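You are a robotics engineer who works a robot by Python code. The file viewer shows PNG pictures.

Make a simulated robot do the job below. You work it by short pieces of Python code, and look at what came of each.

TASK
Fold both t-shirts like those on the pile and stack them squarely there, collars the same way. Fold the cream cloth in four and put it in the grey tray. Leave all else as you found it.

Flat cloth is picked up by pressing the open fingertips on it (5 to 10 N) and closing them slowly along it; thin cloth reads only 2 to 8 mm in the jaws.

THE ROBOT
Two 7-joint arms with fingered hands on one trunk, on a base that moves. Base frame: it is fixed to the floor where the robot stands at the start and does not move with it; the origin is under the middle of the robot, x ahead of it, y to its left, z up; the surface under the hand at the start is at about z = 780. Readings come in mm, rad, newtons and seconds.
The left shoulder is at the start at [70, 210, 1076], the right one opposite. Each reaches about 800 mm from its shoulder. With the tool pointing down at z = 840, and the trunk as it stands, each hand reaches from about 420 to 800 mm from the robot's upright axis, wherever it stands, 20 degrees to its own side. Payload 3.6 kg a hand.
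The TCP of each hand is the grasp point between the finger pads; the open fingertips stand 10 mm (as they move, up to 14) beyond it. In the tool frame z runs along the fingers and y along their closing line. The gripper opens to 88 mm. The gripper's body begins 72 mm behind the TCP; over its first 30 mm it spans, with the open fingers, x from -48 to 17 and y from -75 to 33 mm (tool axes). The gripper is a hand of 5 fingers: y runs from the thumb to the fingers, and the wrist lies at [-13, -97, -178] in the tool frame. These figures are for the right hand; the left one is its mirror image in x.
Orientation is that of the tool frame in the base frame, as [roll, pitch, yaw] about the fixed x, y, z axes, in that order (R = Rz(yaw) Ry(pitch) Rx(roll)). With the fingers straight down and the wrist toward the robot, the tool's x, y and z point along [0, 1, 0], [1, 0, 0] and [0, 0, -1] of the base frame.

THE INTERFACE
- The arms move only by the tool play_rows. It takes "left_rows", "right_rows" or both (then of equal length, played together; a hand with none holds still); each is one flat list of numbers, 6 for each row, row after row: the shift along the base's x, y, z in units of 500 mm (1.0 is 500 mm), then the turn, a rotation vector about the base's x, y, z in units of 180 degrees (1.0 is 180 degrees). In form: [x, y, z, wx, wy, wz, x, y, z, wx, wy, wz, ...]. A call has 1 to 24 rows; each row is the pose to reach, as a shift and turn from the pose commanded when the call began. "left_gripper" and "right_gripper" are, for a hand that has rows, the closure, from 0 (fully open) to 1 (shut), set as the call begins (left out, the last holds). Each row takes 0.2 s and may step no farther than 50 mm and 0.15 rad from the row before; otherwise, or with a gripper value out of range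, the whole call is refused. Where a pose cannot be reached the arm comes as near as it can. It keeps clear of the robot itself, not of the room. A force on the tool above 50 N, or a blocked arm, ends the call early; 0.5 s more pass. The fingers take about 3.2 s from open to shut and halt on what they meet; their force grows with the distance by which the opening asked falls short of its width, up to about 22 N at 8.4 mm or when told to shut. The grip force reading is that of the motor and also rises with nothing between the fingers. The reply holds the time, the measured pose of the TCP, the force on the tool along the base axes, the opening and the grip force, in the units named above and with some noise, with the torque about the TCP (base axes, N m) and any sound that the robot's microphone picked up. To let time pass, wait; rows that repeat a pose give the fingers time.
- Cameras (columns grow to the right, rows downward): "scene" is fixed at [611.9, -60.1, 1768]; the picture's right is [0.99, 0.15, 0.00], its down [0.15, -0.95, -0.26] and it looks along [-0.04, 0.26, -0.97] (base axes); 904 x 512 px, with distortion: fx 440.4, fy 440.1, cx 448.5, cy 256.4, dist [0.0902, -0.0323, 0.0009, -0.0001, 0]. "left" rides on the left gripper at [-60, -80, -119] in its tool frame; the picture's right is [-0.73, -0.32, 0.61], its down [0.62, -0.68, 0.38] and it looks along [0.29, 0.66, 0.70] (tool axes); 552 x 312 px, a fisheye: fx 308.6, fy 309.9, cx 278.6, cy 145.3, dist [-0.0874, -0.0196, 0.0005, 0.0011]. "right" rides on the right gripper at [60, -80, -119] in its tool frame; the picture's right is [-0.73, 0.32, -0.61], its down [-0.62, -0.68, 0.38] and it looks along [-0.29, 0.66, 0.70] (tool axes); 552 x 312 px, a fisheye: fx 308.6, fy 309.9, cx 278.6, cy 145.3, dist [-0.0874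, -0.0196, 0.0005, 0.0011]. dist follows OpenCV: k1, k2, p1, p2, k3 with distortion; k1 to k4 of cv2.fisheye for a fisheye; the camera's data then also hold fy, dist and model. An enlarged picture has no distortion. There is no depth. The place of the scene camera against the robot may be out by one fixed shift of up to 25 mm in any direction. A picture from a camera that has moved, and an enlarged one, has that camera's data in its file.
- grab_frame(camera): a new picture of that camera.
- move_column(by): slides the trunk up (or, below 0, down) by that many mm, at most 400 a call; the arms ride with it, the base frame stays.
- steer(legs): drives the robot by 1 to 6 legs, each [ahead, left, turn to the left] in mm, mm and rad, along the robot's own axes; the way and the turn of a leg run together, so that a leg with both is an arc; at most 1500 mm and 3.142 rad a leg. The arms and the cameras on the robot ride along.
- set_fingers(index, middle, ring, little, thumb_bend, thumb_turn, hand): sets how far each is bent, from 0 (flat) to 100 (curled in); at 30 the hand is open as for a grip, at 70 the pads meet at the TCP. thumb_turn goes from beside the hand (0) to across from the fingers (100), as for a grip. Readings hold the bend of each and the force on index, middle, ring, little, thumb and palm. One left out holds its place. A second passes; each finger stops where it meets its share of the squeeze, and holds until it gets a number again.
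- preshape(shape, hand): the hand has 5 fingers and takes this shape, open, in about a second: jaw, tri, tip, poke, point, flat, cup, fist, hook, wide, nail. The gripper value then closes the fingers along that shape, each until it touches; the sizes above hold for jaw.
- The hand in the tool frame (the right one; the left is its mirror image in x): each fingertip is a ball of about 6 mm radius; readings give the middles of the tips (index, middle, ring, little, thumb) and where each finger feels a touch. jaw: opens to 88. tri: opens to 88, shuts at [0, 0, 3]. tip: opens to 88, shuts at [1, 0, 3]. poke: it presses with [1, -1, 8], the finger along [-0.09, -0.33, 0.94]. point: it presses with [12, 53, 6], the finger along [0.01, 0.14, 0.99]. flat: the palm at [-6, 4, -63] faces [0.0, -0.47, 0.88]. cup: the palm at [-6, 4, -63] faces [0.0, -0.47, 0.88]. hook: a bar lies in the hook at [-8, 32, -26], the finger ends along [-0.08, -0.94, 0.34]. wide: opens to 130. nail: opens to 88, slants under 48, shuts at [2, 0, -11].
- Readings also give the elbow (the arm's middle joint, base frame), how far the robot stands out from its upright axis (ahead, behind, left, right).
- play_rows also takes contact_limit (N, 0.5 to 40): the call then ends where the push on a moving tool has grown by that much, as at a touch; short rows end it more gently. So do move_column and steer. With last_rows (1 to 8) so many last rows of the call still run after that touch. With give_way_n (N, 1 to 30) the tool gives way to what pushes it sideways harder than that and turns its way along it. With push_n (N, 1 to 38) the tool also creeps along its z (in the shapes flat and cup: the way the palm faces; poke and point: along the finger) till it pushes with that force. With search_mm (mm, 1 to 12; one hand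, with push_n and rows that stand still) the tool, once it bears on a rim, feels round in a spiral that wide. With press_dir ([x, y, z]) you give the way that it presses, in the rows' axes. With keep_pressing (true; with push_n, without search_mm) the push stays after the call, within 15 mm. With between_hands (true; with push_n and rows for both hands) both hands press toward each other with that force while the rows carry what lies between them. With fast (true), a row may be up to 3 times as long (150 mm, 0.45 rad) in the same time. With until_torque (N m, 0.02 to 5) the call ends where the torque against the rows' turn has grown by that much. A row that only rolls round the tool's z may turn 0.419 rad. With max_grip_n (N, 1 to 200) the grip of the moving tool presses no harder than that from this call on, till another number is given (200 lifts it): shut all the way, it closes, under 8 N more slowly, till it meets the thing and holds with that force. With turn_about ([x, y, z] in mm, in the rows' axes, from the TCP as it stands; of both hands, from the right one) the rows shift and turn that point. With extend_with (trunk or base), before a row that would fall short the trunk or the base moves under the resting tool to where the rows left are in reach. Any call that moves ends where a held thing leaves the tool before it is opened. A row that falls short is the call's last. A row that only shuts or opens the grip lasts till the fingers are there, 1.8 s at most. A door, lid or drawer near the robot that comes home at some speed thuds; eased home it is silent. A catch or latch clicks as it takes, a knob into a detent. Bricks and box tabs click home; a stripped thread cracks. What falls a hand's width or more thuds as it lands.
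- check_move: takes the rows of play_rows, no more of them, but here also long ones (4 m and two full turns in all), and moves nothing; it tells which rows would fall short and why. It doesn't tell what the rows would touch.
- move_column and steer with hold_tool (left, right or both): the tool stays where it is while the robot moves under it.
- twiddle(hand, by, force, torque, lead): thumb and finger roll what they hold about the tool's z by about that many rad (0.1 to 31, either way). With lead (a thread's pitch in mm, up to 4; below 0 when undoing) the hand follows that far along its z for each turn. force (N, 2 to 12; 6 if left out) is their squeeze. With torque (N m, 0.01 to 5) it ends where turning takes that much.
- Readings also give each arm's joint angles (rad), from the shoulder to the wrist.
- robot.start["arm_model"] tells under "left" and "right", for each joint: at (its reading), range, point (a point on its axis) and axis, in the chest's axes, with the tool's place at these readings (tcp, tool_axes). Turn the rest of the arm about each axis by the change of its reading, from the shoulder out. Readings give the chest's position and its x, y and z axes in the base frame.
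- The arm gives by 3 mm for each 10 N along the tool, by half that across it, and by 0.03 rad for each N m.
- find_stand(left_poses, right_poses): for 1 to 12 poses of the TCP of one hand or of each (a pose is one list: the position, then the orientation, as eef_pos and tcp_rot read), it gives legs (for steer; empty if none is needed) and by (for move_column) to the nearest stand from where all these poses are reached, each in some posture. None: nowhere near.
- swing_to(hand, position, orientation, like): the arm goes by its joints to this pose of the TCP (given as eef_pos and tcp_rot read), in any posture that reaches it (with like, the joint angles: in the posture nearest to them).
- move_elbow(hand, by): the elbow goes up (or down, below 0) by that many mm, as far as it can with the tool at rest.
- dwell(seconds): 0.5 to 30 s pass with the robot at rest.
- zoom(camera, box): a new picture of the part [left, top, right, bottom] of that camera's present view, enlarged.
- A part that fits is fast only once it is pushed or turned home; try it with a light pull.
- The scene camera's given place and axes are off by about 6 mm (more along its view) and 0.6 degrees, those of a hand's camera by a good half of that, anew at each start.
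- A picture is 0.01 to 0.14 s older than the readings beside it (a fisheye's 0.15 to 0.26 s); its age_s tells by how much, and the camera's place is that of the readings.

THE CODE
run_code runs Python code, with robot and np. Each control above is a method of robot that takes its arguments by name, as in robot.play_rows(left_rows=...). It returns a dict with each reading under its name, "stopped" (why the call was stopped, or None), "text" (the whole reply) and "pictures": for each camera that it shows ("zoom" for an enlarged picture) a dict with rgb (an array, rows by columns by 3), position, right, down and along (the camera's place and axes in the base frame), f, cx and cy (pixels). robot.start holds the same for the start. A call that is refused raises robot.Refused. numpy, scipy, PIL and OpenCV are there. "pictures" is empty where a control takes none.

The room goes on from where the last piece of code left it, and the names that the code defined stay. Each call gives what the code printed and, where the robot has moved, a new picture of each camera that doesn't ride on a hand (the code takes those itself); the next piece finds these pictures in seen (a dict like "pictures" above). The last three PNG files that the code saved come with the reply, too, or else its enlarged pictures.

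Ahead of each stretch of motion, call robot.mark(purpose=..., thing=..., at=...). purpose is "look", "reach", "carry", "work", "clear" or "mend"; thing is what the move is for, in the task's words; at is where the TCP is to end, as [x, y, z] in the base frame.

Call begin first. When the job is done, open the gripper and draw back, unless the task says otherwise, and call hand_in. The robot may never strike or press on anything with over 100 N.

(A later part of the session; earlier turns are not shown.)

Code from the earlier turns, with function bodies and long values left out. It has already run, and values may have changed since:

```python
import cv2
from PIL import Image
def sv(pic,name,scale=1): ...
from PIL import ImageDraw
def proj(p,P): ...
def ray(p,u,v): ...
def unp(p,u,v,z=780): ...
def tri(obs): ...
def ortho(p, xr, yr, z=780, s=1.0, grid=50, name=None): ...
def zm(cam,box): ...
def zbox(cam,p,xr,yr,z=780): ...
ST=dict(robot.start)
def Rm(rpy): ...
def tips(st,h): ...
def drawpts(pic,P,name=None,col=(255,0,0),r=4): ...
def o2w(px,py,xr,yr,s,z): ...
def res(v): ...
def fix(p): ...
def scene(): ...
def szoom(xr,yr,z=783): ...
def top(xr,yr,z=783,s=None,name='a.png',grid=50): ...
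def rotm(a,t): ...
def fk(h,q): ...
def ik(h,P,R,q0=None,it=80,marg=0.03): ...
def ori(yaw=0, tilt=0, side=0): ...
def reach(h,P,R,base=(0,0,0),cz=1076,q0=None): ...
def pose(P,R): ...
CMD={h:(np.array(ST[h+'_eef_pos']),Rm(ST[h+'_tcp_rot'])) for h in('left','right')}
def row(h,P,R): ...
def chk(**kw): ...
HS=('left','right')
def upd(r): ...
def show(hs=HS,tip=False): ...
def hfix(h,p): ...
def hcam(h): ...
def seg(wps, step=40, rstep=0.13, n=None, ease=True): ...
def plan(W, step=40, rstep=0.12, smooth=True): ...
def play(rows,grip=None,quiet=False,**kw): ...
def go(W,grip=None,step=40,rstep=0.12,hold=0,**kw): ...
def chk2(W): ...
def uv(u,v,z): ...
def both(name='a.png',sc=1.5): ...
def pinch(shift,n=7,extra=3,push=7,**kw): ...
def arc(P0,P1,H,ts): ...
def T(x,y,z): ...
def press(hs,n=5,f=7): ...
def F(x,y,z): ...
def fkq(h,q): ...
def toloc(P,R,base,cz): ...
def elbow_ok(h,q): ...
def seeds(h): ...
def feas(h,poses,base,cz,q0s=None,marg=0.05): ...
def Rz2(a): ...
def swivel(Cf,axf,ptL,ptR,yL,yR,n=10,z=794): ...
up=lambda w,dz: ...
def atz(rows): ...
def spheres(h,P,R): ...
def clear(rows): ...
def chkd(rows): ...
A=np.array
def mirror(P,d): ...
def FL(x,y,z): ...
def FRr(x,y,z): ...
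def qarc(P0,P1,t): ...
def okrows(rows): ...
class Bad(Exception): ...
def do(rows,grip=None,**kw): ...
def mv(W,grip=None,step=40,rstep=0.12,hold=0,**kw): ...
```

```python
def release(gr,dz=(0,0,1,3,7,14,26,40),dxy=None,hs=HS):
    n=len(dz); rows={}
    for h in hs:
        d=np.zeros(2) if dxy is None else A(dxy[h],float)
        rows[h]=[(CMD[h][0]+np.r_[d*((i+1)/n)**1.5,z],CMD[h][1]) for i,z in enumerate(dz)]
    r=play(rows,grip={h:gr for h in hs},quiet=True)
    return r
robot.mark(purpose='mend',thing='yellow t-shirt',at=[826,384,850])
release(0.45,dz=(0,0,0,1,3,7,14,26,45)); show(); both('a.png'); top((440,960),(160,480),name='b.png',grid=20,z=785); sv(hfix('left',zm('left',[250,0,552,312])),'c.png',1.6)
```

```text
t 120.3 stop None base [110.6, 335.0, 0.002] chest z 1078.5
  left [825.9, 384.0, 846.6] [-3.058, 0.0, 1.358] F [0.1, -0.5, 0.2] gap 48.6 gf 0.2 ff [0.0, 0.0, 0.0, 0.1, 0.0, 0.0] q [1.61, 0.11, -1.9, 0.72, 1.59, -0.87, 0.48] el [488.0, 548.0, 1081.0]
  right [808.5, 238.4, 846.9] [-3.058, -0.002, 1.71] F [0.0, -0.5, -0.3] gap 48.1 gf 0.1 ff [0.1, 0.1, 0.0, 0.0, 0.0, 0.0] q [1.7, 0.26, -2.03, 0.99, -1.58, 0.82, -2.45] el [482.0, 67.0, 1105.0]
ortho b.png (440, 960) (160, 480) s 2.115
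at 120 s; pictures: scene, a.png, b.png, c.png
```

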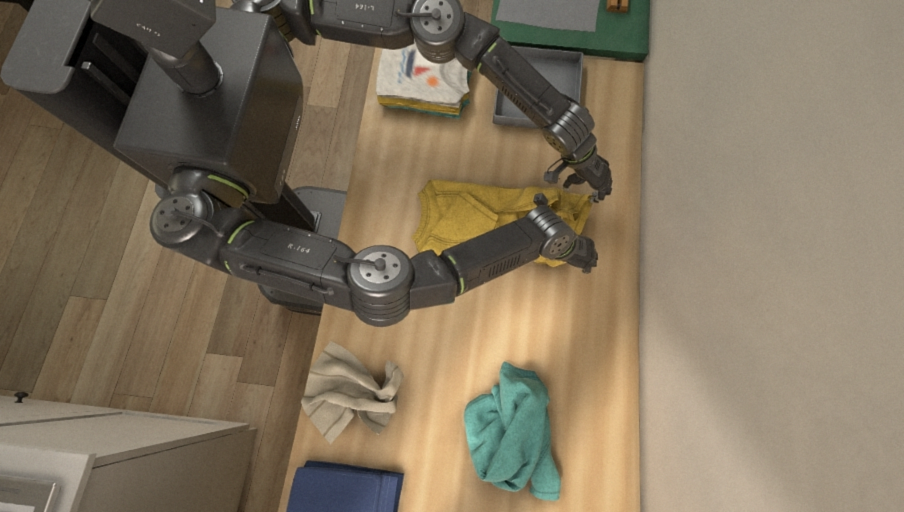

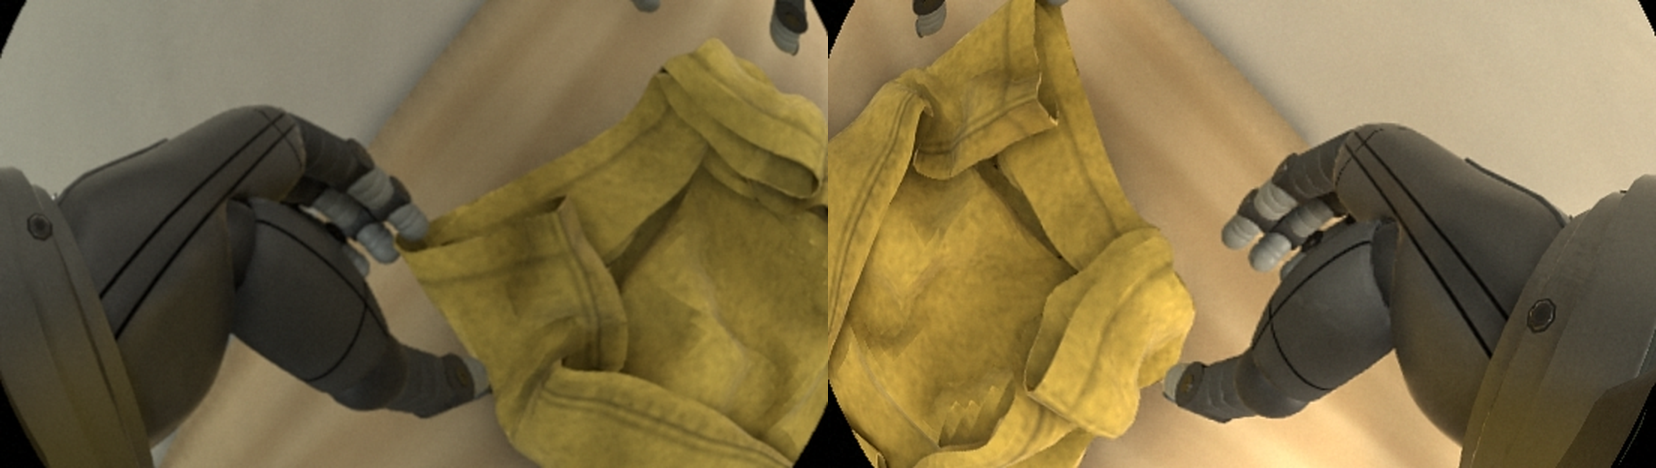

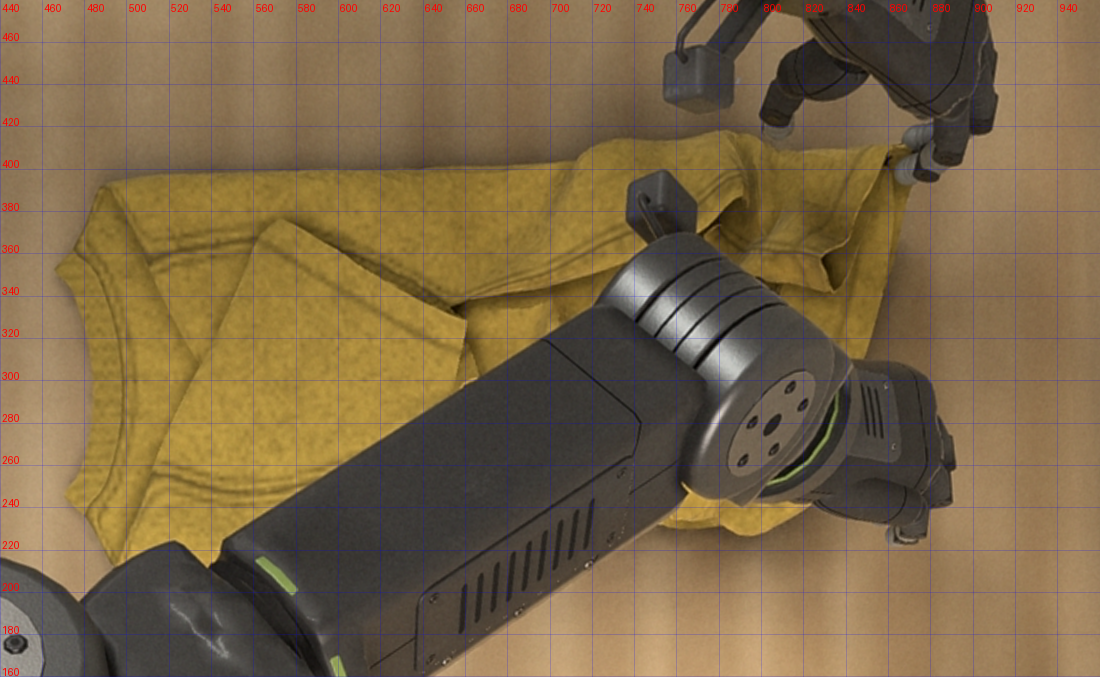

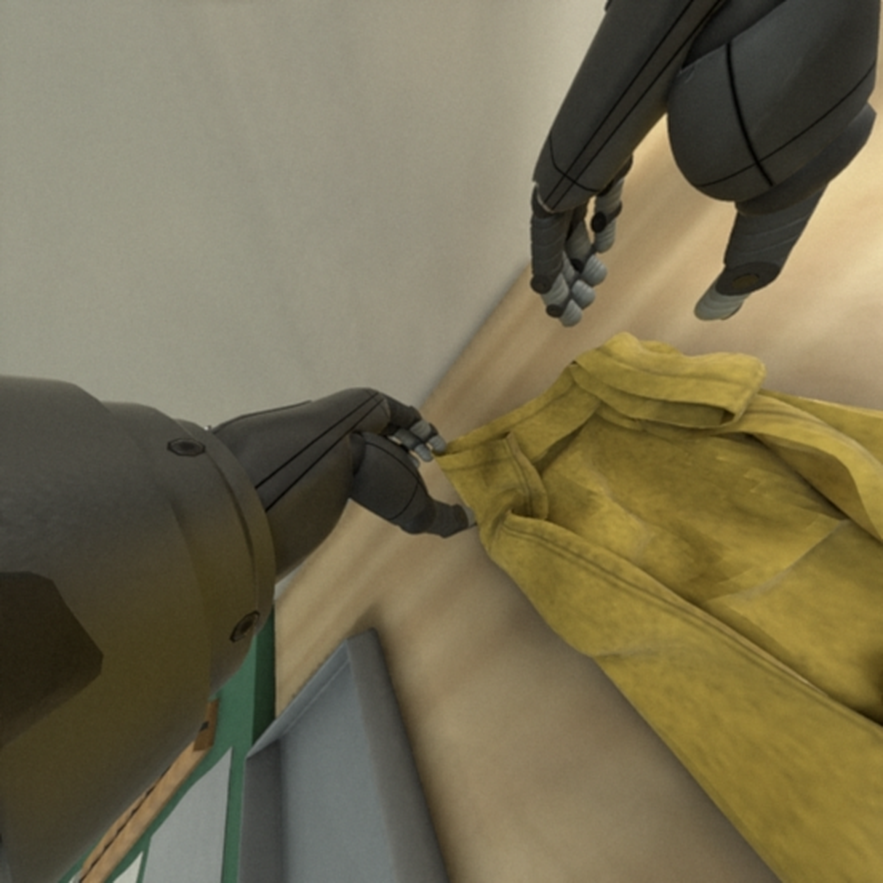

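```python
show(tip=True)
zl=hfix('left',zm('left',[230,110,400,280])); zr=hfix('right',zm('right',[90,110,280,312]))
drawpts(zl,tips(ST,'left')).resize((900,900),Image.LANCZOS).save('a.png'); sv(zr,'b.png',1.6)
zl2=hfix('left',zm('left',[250,0,552,312])); zr2=hfix('right',zm('right',[0,0,302,312]))
a=ortho(zl2,(660,900),(190,430),800,3,20); b=ortho(zr2,(660,900),(190,430),800,3,20)
Wm=Image.new('RGB',(1440,720)); Wm.paste(a,(0,0)); Wm.paste(b,(720,0)); Wm.save('c.png')
```

```text
t 120.3 stop None base [110.6, 335.0, 0.002] chest z 1078.5
  left [825.9, 384.0, 846.6] [-3.058, 0.0, 1.358] F [0.1, -0.5, 0.2] gap 48.6 gf 0.2 ff [0.0, 0.0, 0.0, 0.1, 0.0, 0.0] q [1.61, 0.11, -1.9, 0.72, 1.59, -0.87, 0.48] el [488.0, 548.0, 1081.0]
    tips [[854.1, 372.5, 841.5], [856.5, 386.9, 840.1], [860.7, 400.2, 843.7], [866.3, 411.5, 854.0], [795.4, 390.4, 846.4]]
  right [808.5, 238.4, 846.9] [-3.058, -0.002, 1.71] F [0.0, -0.5, -0.3] gap 48.1 gf 0.1 ff [0.1, 0.1, 0.0, 0.0, 0.0, 0.0] q [1.7, 0.26, -2.03, 0.99, -1.58, 0.82, -2.45] el [482.0, 67.0, 1105.0]
    tips [[836.8, 247.1, 841.5], [839.3, 233.6, 841.0], [841.9, 220.2, 844.9], [845.9, 207.2, 854.3], [777.8, 234.2, 847.9]]
at 120 s; pictures: a.png, b.png, c.png
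```

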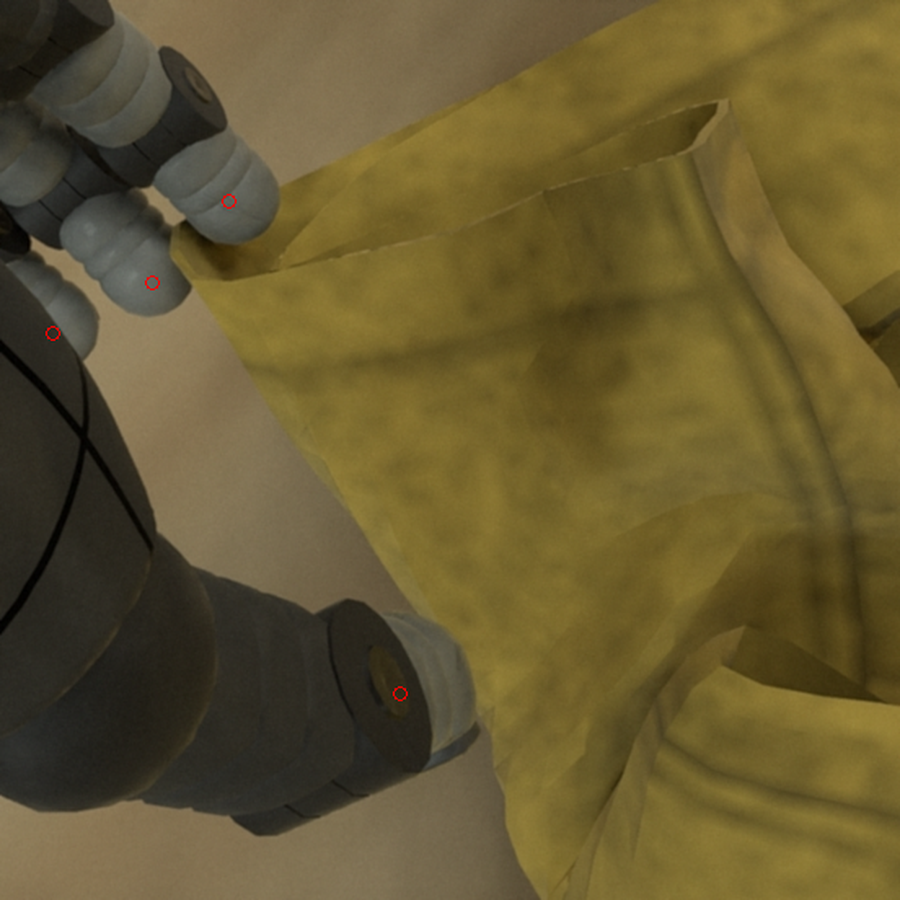

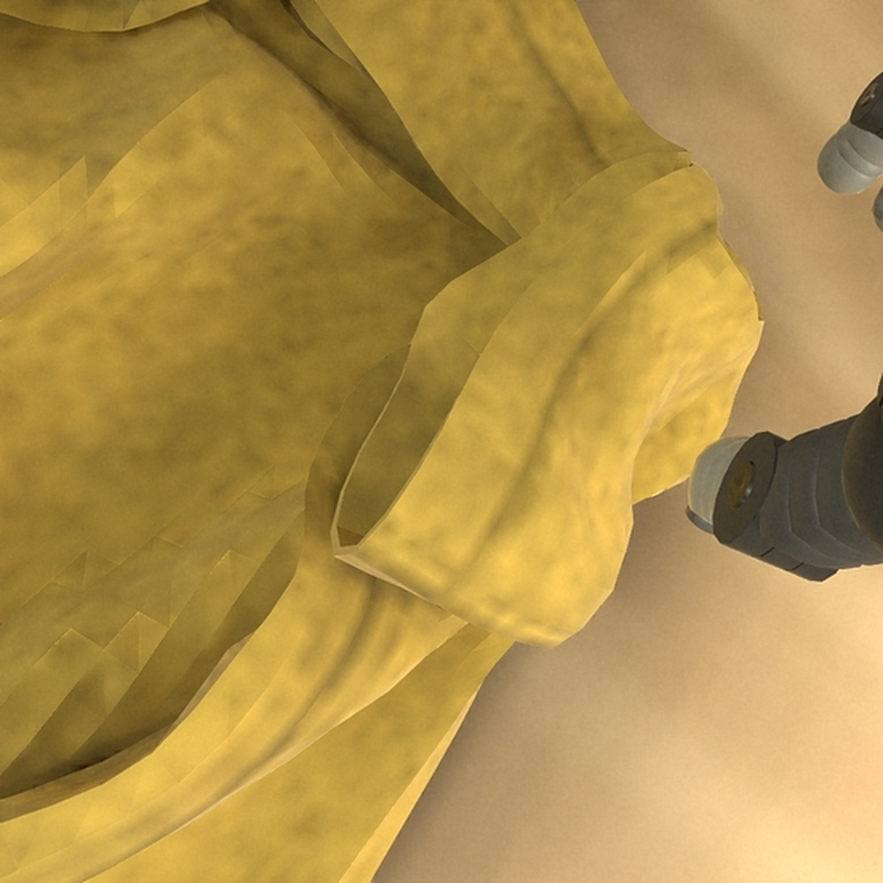

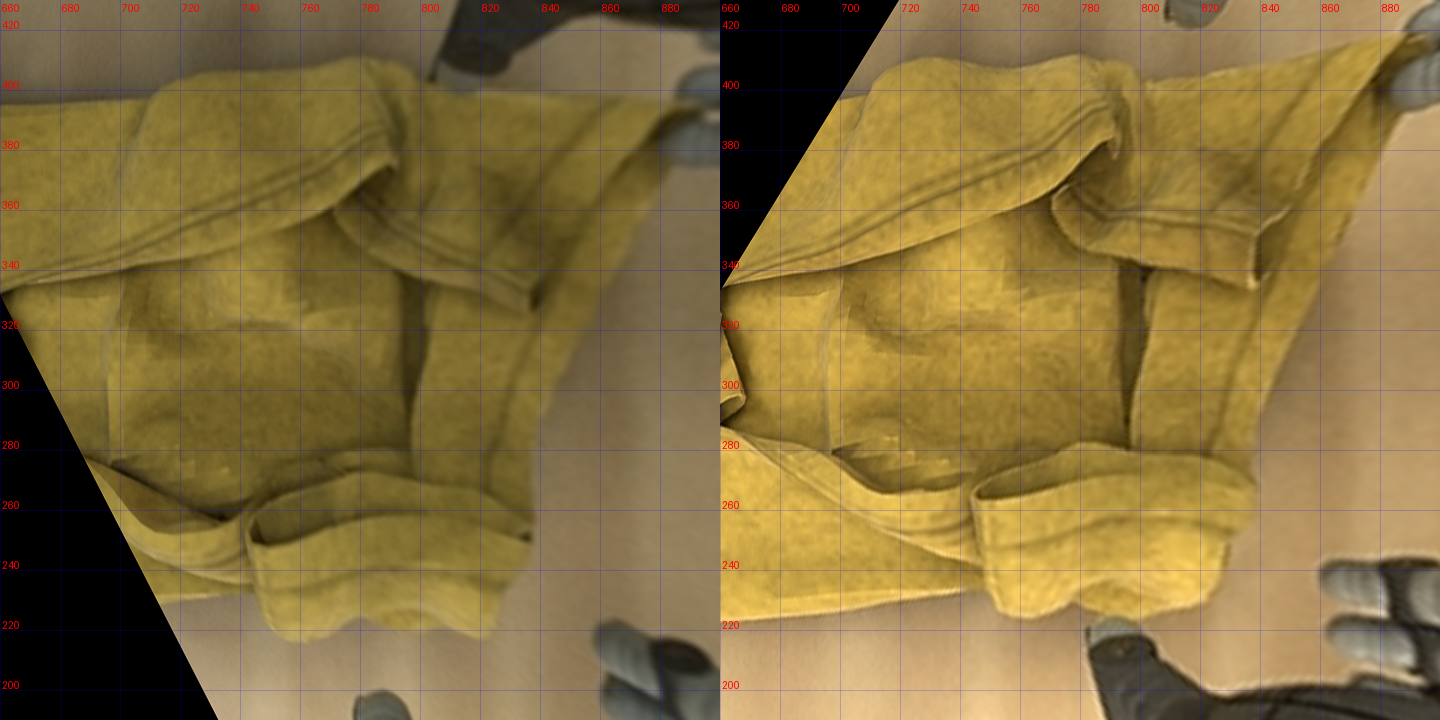

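```python
sift=cv2.SIFT_create(contrastThreshold=0.004,nfeatures=6000)
def gray(im):
    g=cv2.cvtColor(np.asarray(im),cv2.COLOR_RGB2GRAY).astype(np.float32)
    g=cv2.GaussianBlur(g,(0,0),1.0); m=cv2.GaussianBlur(g,(0,0),6); d=g-m; return d/np.sqrt(cv2.GaussianBlur(d*d,(0,0),8)+0.5)
def warp(p,xr,yr,z,s,G):
    xs=np.arange(xr[0],xr[1],1/s); ys=np.arange(yr[1],yr[0],-1/s); X,Y=np.meshgrid(xs,ys)
    uv_=proj(p,np.stack([X.ravel(),Y.ravel(),np.full(X.size,z)],1)).reshape(X.shape+(2,)).astype(np.float32)
    return cv2.remap(G,uv_[...,0],uv_[...,1],cv2.INTER_LINEAR)
def sweep(pa,pb,xr,yr,zs,s=2,win=3.0,off=(0,0)):
    Ga=cv2.cvtColor(pa['rgb'],cv2.COLOR_RGB2GRAY).astype(np.float32); Gb=cv2.cvtColor(pb['rgb'],cv2.COLOR_RGB2GRAY).astype(np.float32)
    Ga=cv2.GaussianBlur(Ga,(0,0),0.8); Gb=cv2.GaussianBlur(Gb,(0,0),0.8); C=[]
    B=lambda x,k:cv2.GaussianBlur(x,(0,0),k*s)
    for z in zs:
        a=warp(pa,xr,yr,z,s,Ga); b=warp(pb,(xr[0]+off[0],xr[1]+off[0]),(yr[0]+off[1],yr[1]+off[1]),z,s,Gb)[:a.shape[0],:a.shape[1]]
        a=a-B(a,2); b=b-B(b,2); C.append(B(a*b,win)/np.sqrt((B(a*a,win)+0.05)*(B(b*b,win)+0.05)))
    C=np.array(C); return np.array(zs)[C.argmax(0)],C.max(0)
def zlook(h,P,half):
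    p=hfix(h,robot.grab_frame(camera=h)['pictures'][h]); u,v=proj(p,P)[0]
    u=np.clip(u,half,552-half); v=np.clip(v,half,312-half)
    return hfix(h,zm(h,[u-half,v-half,u+half,v+half]))
pa=zlook('left',[780,310,800],125); pb=zlook('right',[780,310,800],125)
zs=np.arange(776,850,1.5)
for ox in(-2,-1,0,1,2,3,4,5):
    Z,Cc=sweep(pa,pb,(700,800),(280,340),zs[::2],s=2,off=(ox,0)); print(ox,Cc.mean().round(3),np.median(Z))
```

```text
-2 0.584 803.0
-1 0.772 803.0
0 0.682 800.0
1 0.473 803.0
2 0.405 806.0
3 0.4 806.0
4 0.41 806.0
5 0.411 806.0
at 120 s; pictures: 246_zoom.png, 248_zoom.png
```

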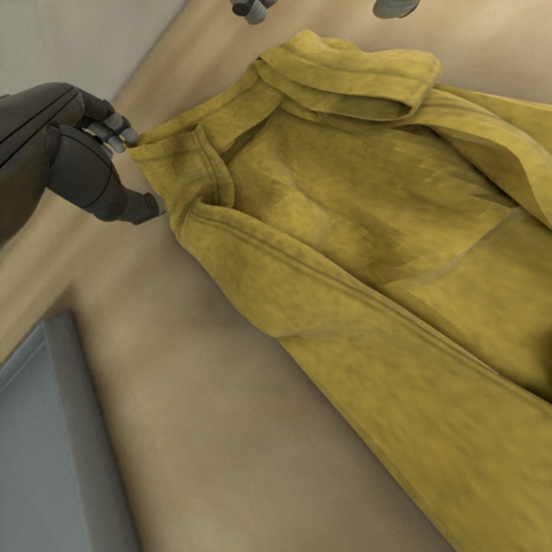

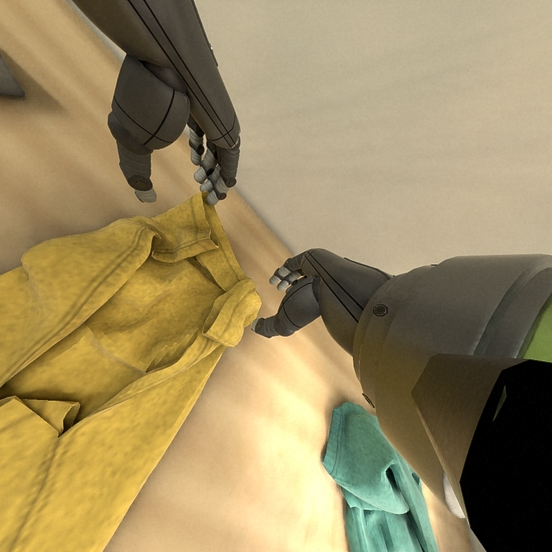

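```python
import matplotlib; matplotlib.use('Agg'); import matplotlib.pyplot as plt
def hmap(pa,pb,xr,yr,zs,off,name,s=2,win=2.5,thr=0.5):
    Z,Cc=sweep(pa,pb,xr,yr,zs,s=s,win=win,off=off)
    xs=np.arange(xr[0],xr[1],1/s); ys=np.arange(yr[1],yr[0],-1/s); X,Y=np.meshgrid(xs,ys)
    uv_=proj(pa,np.stack([X.ravel(),Y.ravel(),Z.ravel()],1)).reshape(X.shape+(2,)).astype(np.float32)
    T=cv2.remap(pa['rgb'],uv_[...,0],uv_[...,1],cv2.INTER_LINEAR)
    f,ax=plt.subplots(1,2,figsize=(16,8)); e=[xr[0],xr[1],yr[0],yr[1]]
    im=ax[0].imshow(np.where(Cc>thr,Z,np.nan),extent=e,cmap='turbo'); plt.colorbar(im,ax=ax[0],fraction=0.04); ax[1].imshow(T,extent=e); ax[1].grid(alpha=.3); ax[0].grid(alpha=.3)
    plt.tight_layout(); plt.savefig(name,dpi=90); plt.close(); return Z,Cc
Z,Cc=hmap(pb,pa,(640,880),(200,420),np.arange(776,850,1.5),(0.7,-3.5),'a.png')
```

```text
Traceback (most recent call last):
  File "code58", line 2, in <module>
    import matplotlib; matplotlib.use('Agg'); import matplotlib.pyplot as plt
    ^^^^^^^^^^^^^^^^^
ModuleNotFoundError: No module named 'matplotlib'
at 120 s; pictures: none, as the robot has not moved
```

```python
def gridim(im,xr,yr,s,grid=20):
    I=Image.fromarray(im); d=ImageDraw.Draw(I,'RGBA')
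    for x in range(int(np.ceil(xr[0]/grid))*grid,int(xr[1]),grid):
        d.line([((x-xr[0])*s,0),((x-xr[0])*s,I.height)],fill=(0,0,255,50)); d.text(((x-xr[0])*s+2,2),str(x),fill=(255,0,0,255))
    for y in range(int(np.ceil(yr[0]/grid))*grid,int(yr[1]),grid):
        d.line([(0,(yr[1]-y)*s),(I.width,(yr[1]-y)*s)],fill=(0,0,255,50)); d.text((2,(yr[1]-y)*s-11),str(y),fill=(255,0,0,255))
    return I
def hmap(pa,pb,xr,yr,zs,off,name,s=2,win=2.5,thr=0.55,S=None):
    Z,Cc=sweep(pa,pb,xr,yr,zs,s=s,win=win,off=off)
    xs=np.arange(xr[0],xr[1],1/s); ys=np.arange(yr[1],yr[0],-1/s); X,Y=np.meshgrid(xs,ys)
    uv_=proj(pa,np.stack([X.ravel(),Y.ravel(),Z.ravel()],1)).reshape(X.shape+(2,)).astype(np.float32)
    T=cv2.remap(pa['rgb'],uv_[...,0],uv_[...,1],cv2.INTER_LINEAR)
    col=cv2.applyColorMap(((Z-zs[0])/(zs[-1]-zs[0])*255).astype(np.uint8),cv2.COLORMAP_TURBO)[...,::-1].copy(); col[Cc<thr]=255
    S=S or 760/(xr[1]-xr[0]); sz=(int((xr[1]-xr[0])*S),int((yr[1]-yr[0])*S))
    a=gridim(cv2.resize(col,sz),xr,yr,S); b=gridim(cv2.resize(T,sz),xr,yr,S); d=ImageDraw.Draw(a)
    for x in range(int(xr[0])+10,int(xr[1]),20):
        for y in range(int(yr[0])+10,int(yr[1]),20):
            i,j=int((yr[1]-y)*s),int((x-xr[0])*s); m=Cc[max(i-4,0):i+5,max(j-4,0):j+5]>thr
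            if m.mean()>0.5: d.text(((x-xr[0])*S-8,(yr[1]-y)*S-5),'%d'%np.median(Z[max(i-4,0):i+5,max(j-4,0):j+5][m]),fill=(0,0,0))
    Wm=Image.new('RGB',(2*sz[0],sz[1])); Wm.paste(a,(0,0)); Wm.paste(b,(sz[0],0)); Wm.save(name); return Z,Cc
Z,Cc=hmap(pb,pa,(640,880),(200,420),np.arange(776,850,1.5),(0.7,-3.5),'a.png')
```

```text
at 120 s; pictures: a.png
```

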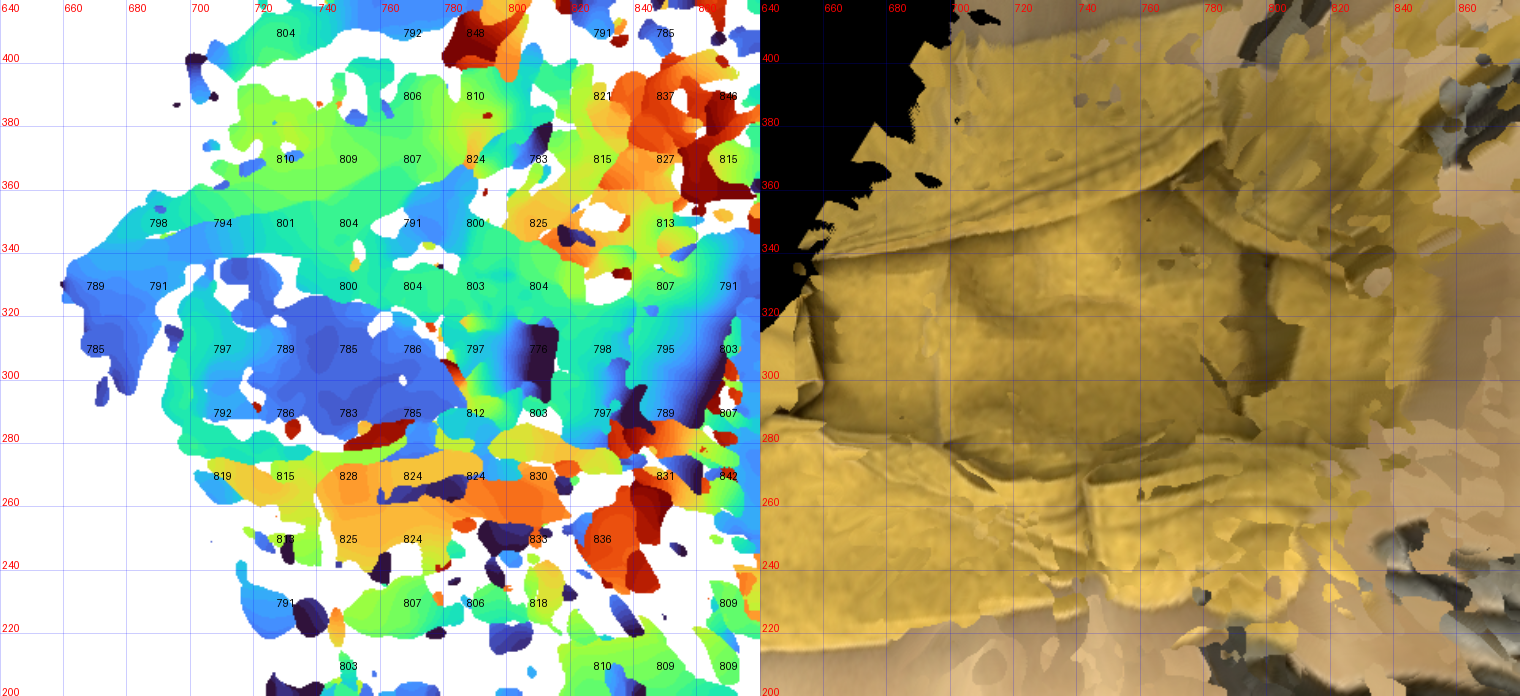

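```python
robot.mark(purpose='mend',thing='yellow t-shirt',at=[818,258,828])
RL,RR=ori(-12,2),ori(8,0)
pl=CMD['left'][0].copy()
rows=plan({'left':[(pl+[3,0,-4],ori(-12,-2)),(pl+[6,-2,-8],ori(-12,0)),(pl+[9,-3,-11],RL)],
           'right':[(A([815,250,849.]),RR),(A([818,256,842.]),RR),(A([818,257,828.]),RR)]},step=6)
print(len(rows['left']),clear(rows))
do(rows,grip={'left':1,'right':0.72}); show(tip=True); both('a.png',1.8)
sv(zlook('left',CMD['left'][0],80),'b.png',1.5); sv(zlook('right',CMD['right'][0],80),'c.png',1.5)
```

```text
7 (np.float64(0.0), 5)
CLEARANCE (np.float64(0.0), 5)
Traceback (most recent call last):
  File "code60", line 8, in <module>
    do(rows,grip={'left':1,'right':0.72}); show(tip=True); both('a.png',1.8)
    ~~^^^^^^^^^^^^^^^^^^^^^^^^^^^^^^^^^^^
  File "code52", line 11, in do
    if not okrows(rows): raise Bad('not played')
                         ^^^^^^^^^^^^^^^^^^^^^^^
Bad: not played
at 120 s; pictures: scene
```

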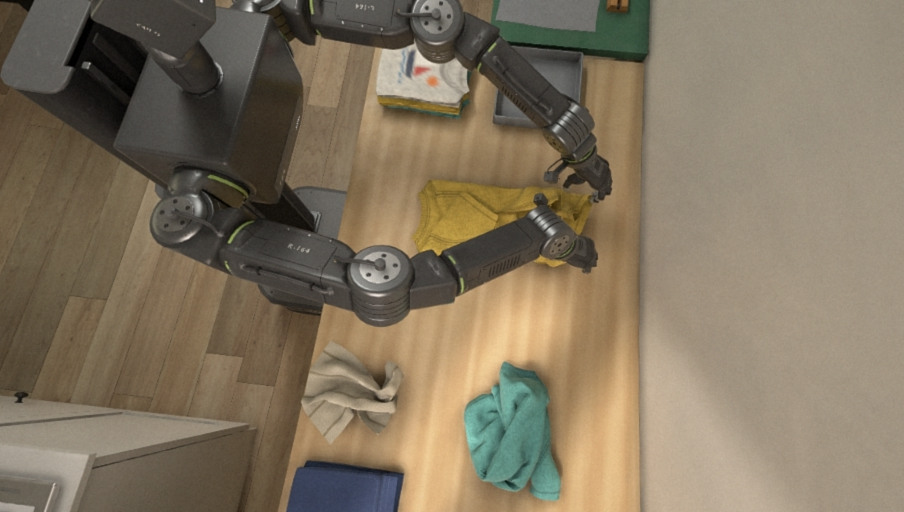

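```python
RL,RR=ori(-14,2),ori(22,0)
rows=plan({'left':[(pl+[3,0,-4],ori(-13,-2)),(pl+[6,-2,-8],ori(-14,0)),(pl+[9,-3,-11],RL)],
           'right':[(A([814,248,849.]),ori(18,0)),(A([818,256,842.]),RR),(A([818,257,828.]),RR)]},step=6)
print(len(rows['left']),clear(rows))
do(rows,grip={'left':1,'right':0.72}); show(tip=True); both('a.png',1.8)
sv(zlook('left',CMD['left'][0],80),'b.png',1.5); sv(zlook('right',CMD['right'][0],80),'c.png',1.5)
```

```text
7 (np.float64(23.2), 0)
t 122.3 stop None base [110.6, 335.0, 0.002] chest z 1078.5
  left [834.1, 381.2, 835.8] [3.114, 0.0, 1.33] F [-0.6, -0.3, 0.4] gap 0.0 gf 0.2 ff [0.0, 0.0, 0.1, 0.0, 0.0, 0.1] q [1.6, 0.16, -1.94, 0.83, 1.48, -0.72, 0.59] el [488.0, 563.0, 1077.0]
    tips [[838.6, 375.1, 832.5], [837.1, 389.4, 832.5], [841.1, 403.2, 834.5], [844.8, 415.5, 846.0], [827.0, 383.4, 834.0]]
  right [818.5, 256.9, 828.4] [-3.136, 0.004, 1.957] F [-0.3, -0.4, -0.5] gap 24.4 gf 0.0 ff [0.0, 0.0, 0.0, 0.0, 0.1, 0.0] q [1.61, 0.26, -1.95, 0.93, -1.54, 0.68, -2.77] el [484.0, 68.0, 1080.0]
    tips [[833.1, 268.4, 825.4], [838.0, 255.2, 824.0], [845.5, 242.9, 828.4], [850.8, 231.2, 838.4], [801.4, 250.1, 826.7]]
at 128 s; pictures: scene, a.png, b.png, c.png
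```

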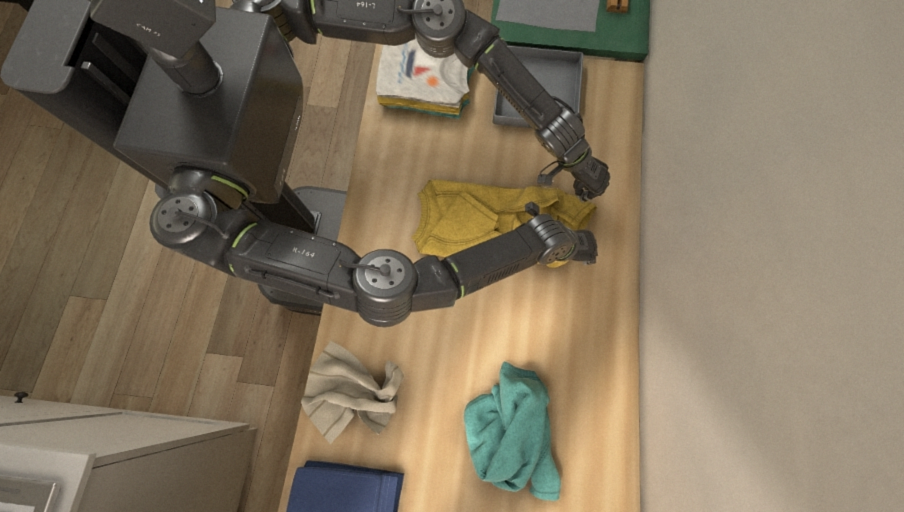

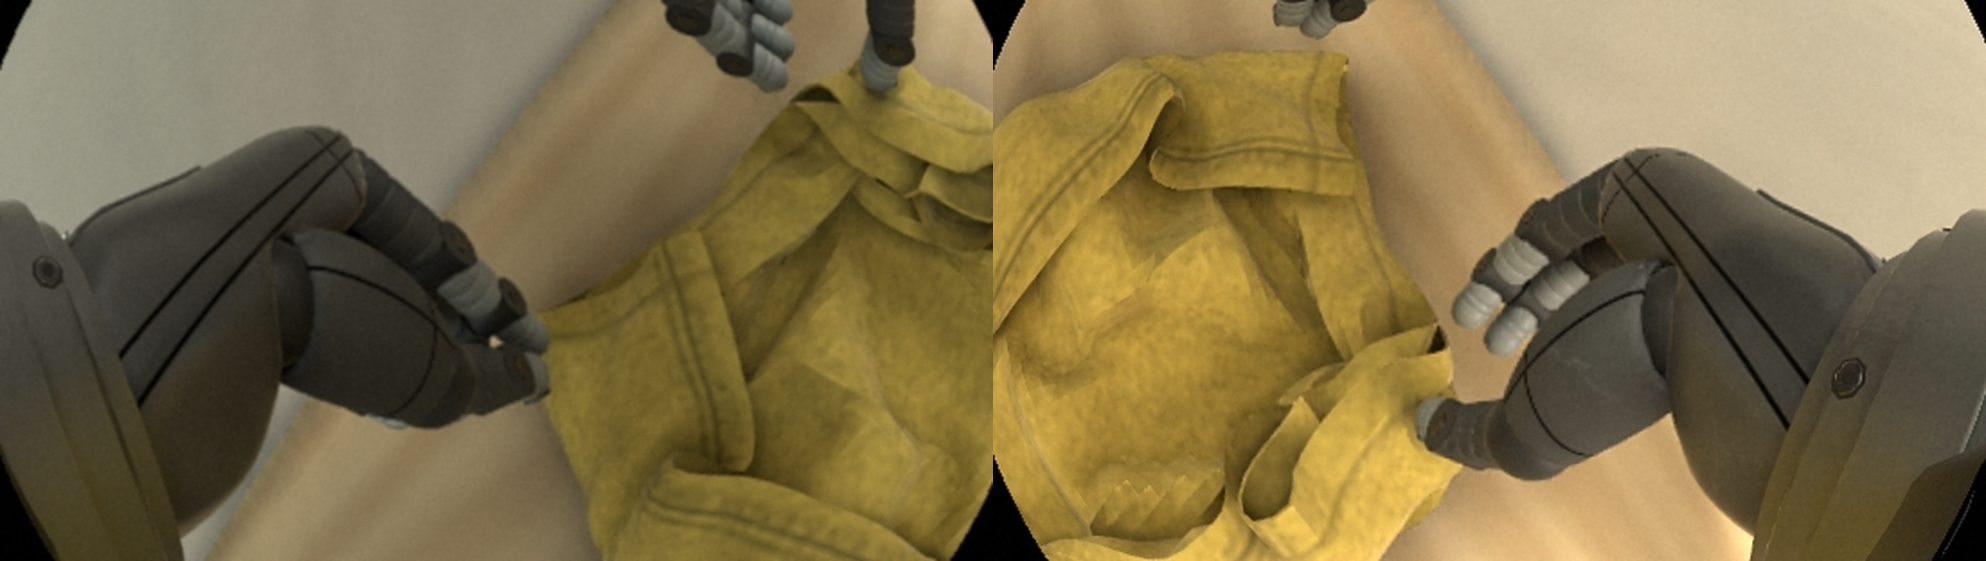

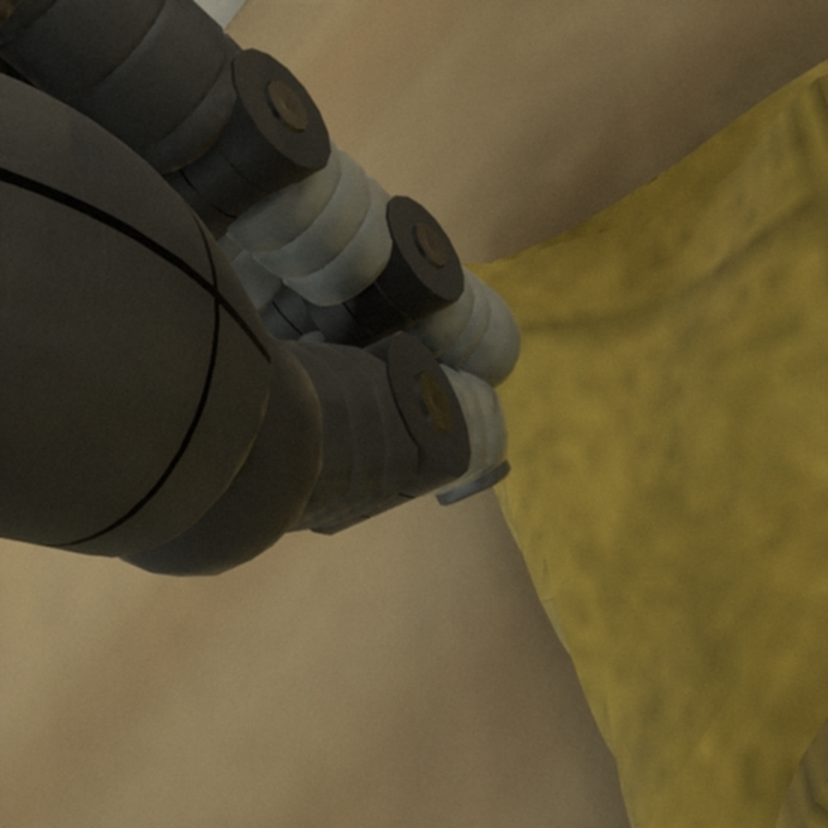

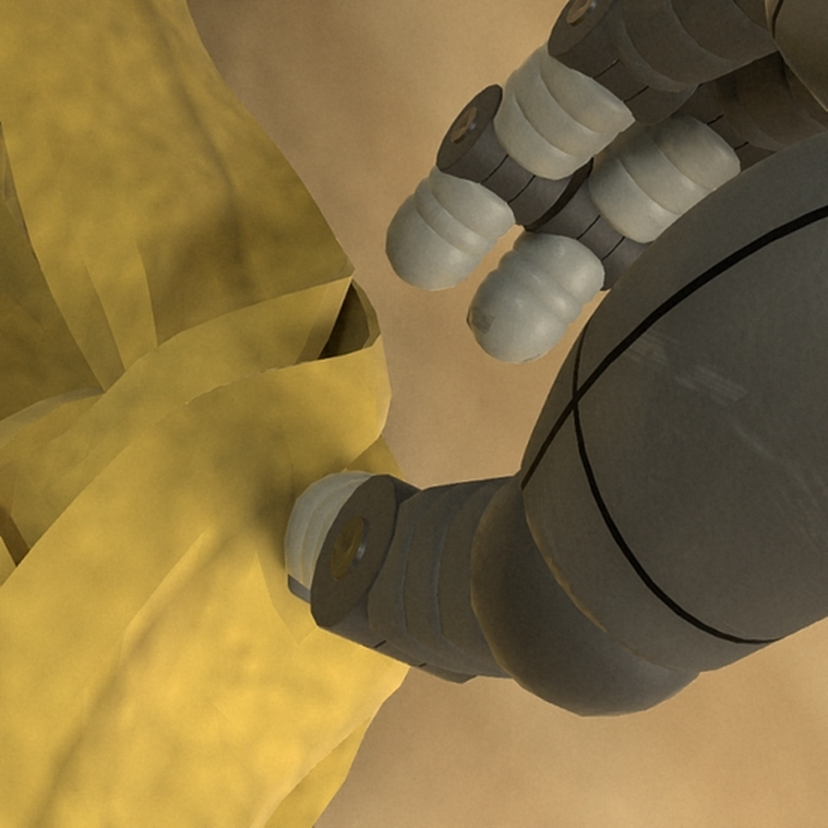

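```python
top((640,940),(180,440),name='a.png',grid=20,z=790)
z=zlook('right',[830,340,790],110); ortho(z,(700,920),(220,430),790,4,20,'b.png');
```

```text
ortho a.png (640, 940) (180, 440) s 3.667
at 133 s; pictures: a.png, b.png
```

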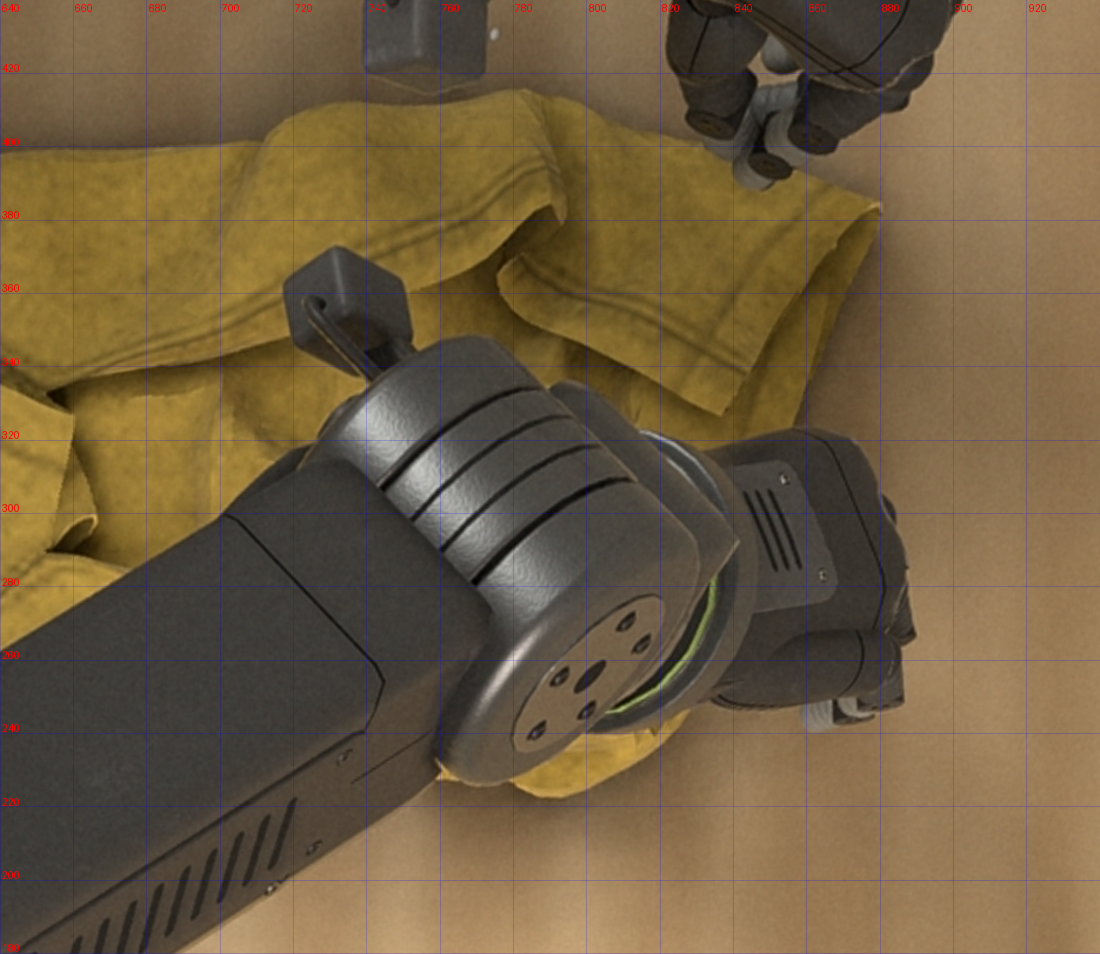

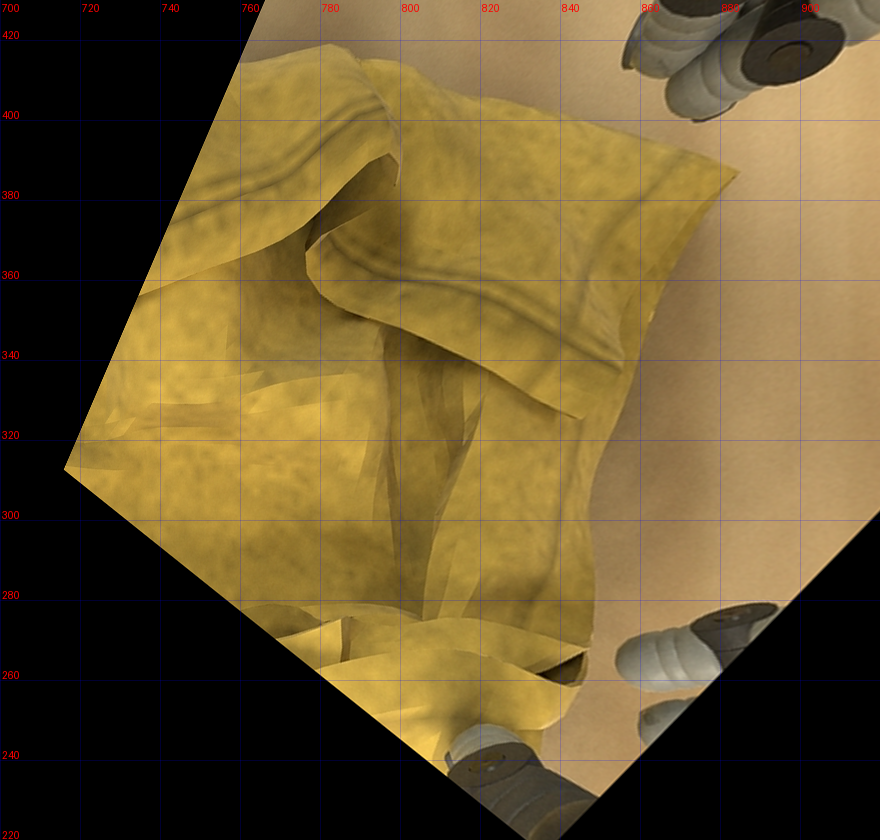

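```python
robot.mark(purpose='mend',thing='yellow t-shirt',at=[560,345,796])
RL,RR=ori(-14,10),ori(15,0)
pl,pr=CMD['left'][0].copy(),CMD['right'][0].copy()
mv({'left':[(pl+[4,0,0],ori(-14,4)),(A([852,372,825.]),RL),(A([858,367,815.]),RL),(A([859,367,795.]),RL)],
    'right':[(pr+[0,-3,25],ori(22,0)),(A([680,265,860.]),RR),(A([603,340,830.]),RR),(A([600,345,798.]),RR)]},grip={'right':0.65},step=35)
press(HS,4,5); show()
pl,pr=CMD['left'][0].copy(),CMD['right'][0].copy()
play({'left':[(pl,RL)]*6,'right':[(pr+A([-42,0,0])*(i+1)/6,RR) for i in range(6)]},push_n=4,quiet=True); show(); both('a.png')
top((400,940),(160,460),name='b.png',grid=20,z=787);
```

```text
t 138.4 stop None base [110.6, 335.0, 0.002] chest z 1077.5
  left [859.6, 366.9, 793.8] [2.962, 0.002, 1.328] F [-0.1, -0.4, 3.8] gap 0.0 gf 21.8 ff [0.0, 0.0, 0.1, 0.0, 0.1, 0.0] q [1.48, 0.06, -2.0, 0.65, 1.38, -0.49, 0.67] el [486.0, 534.0, 1039.0]
  right [599.8, 344.9, 795.8] [3.138, -0.004, 1.831] F [0.4, -1.2, 5.2] gap 29.5 gf 0.1 ff [0.0, 0.0, 0.0, 0.0, 0.0, 0.0] q [1.76, 0.3, -2.12, 1.93, -2.33, 1.01, -1.42] el [478.0, 55.0, 1120.0]
t 140.2 stop None base [110.6, 335.0, 0.002] chest z 1077.4
  left [859.7, 367.0, 793.7] [2.964, 0.002, 1.328] F [-0.6, -0.4, 4.1] gap 0.0 gf 22.1 ff [0.0, 0.0, 0.0, 0.0, 0.1, 0.0] q [1.48, 0.06, -2.0, 0.65, 1.38, -0.49, 0.67] el [486.0, 534.0, 1039.0]
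  right [558.9, 344.8, 795.8] [3.138, 0.005, 1.831] F [1.2, -0.8, 4.2] gap 31.9 gf 0.1 ff [0.1, 0.0, 0.1, 0.1, 0.0, 0.1] q [1.76, 0.3, -2.12, 2.07, -2.38, 1.12, -1.31] el [478.0, 55.0, 1120.0]
ortho b.png (400, 940) (160, 460) s 2.037
at 141 s; pictures: scene, a.png, b.png
```

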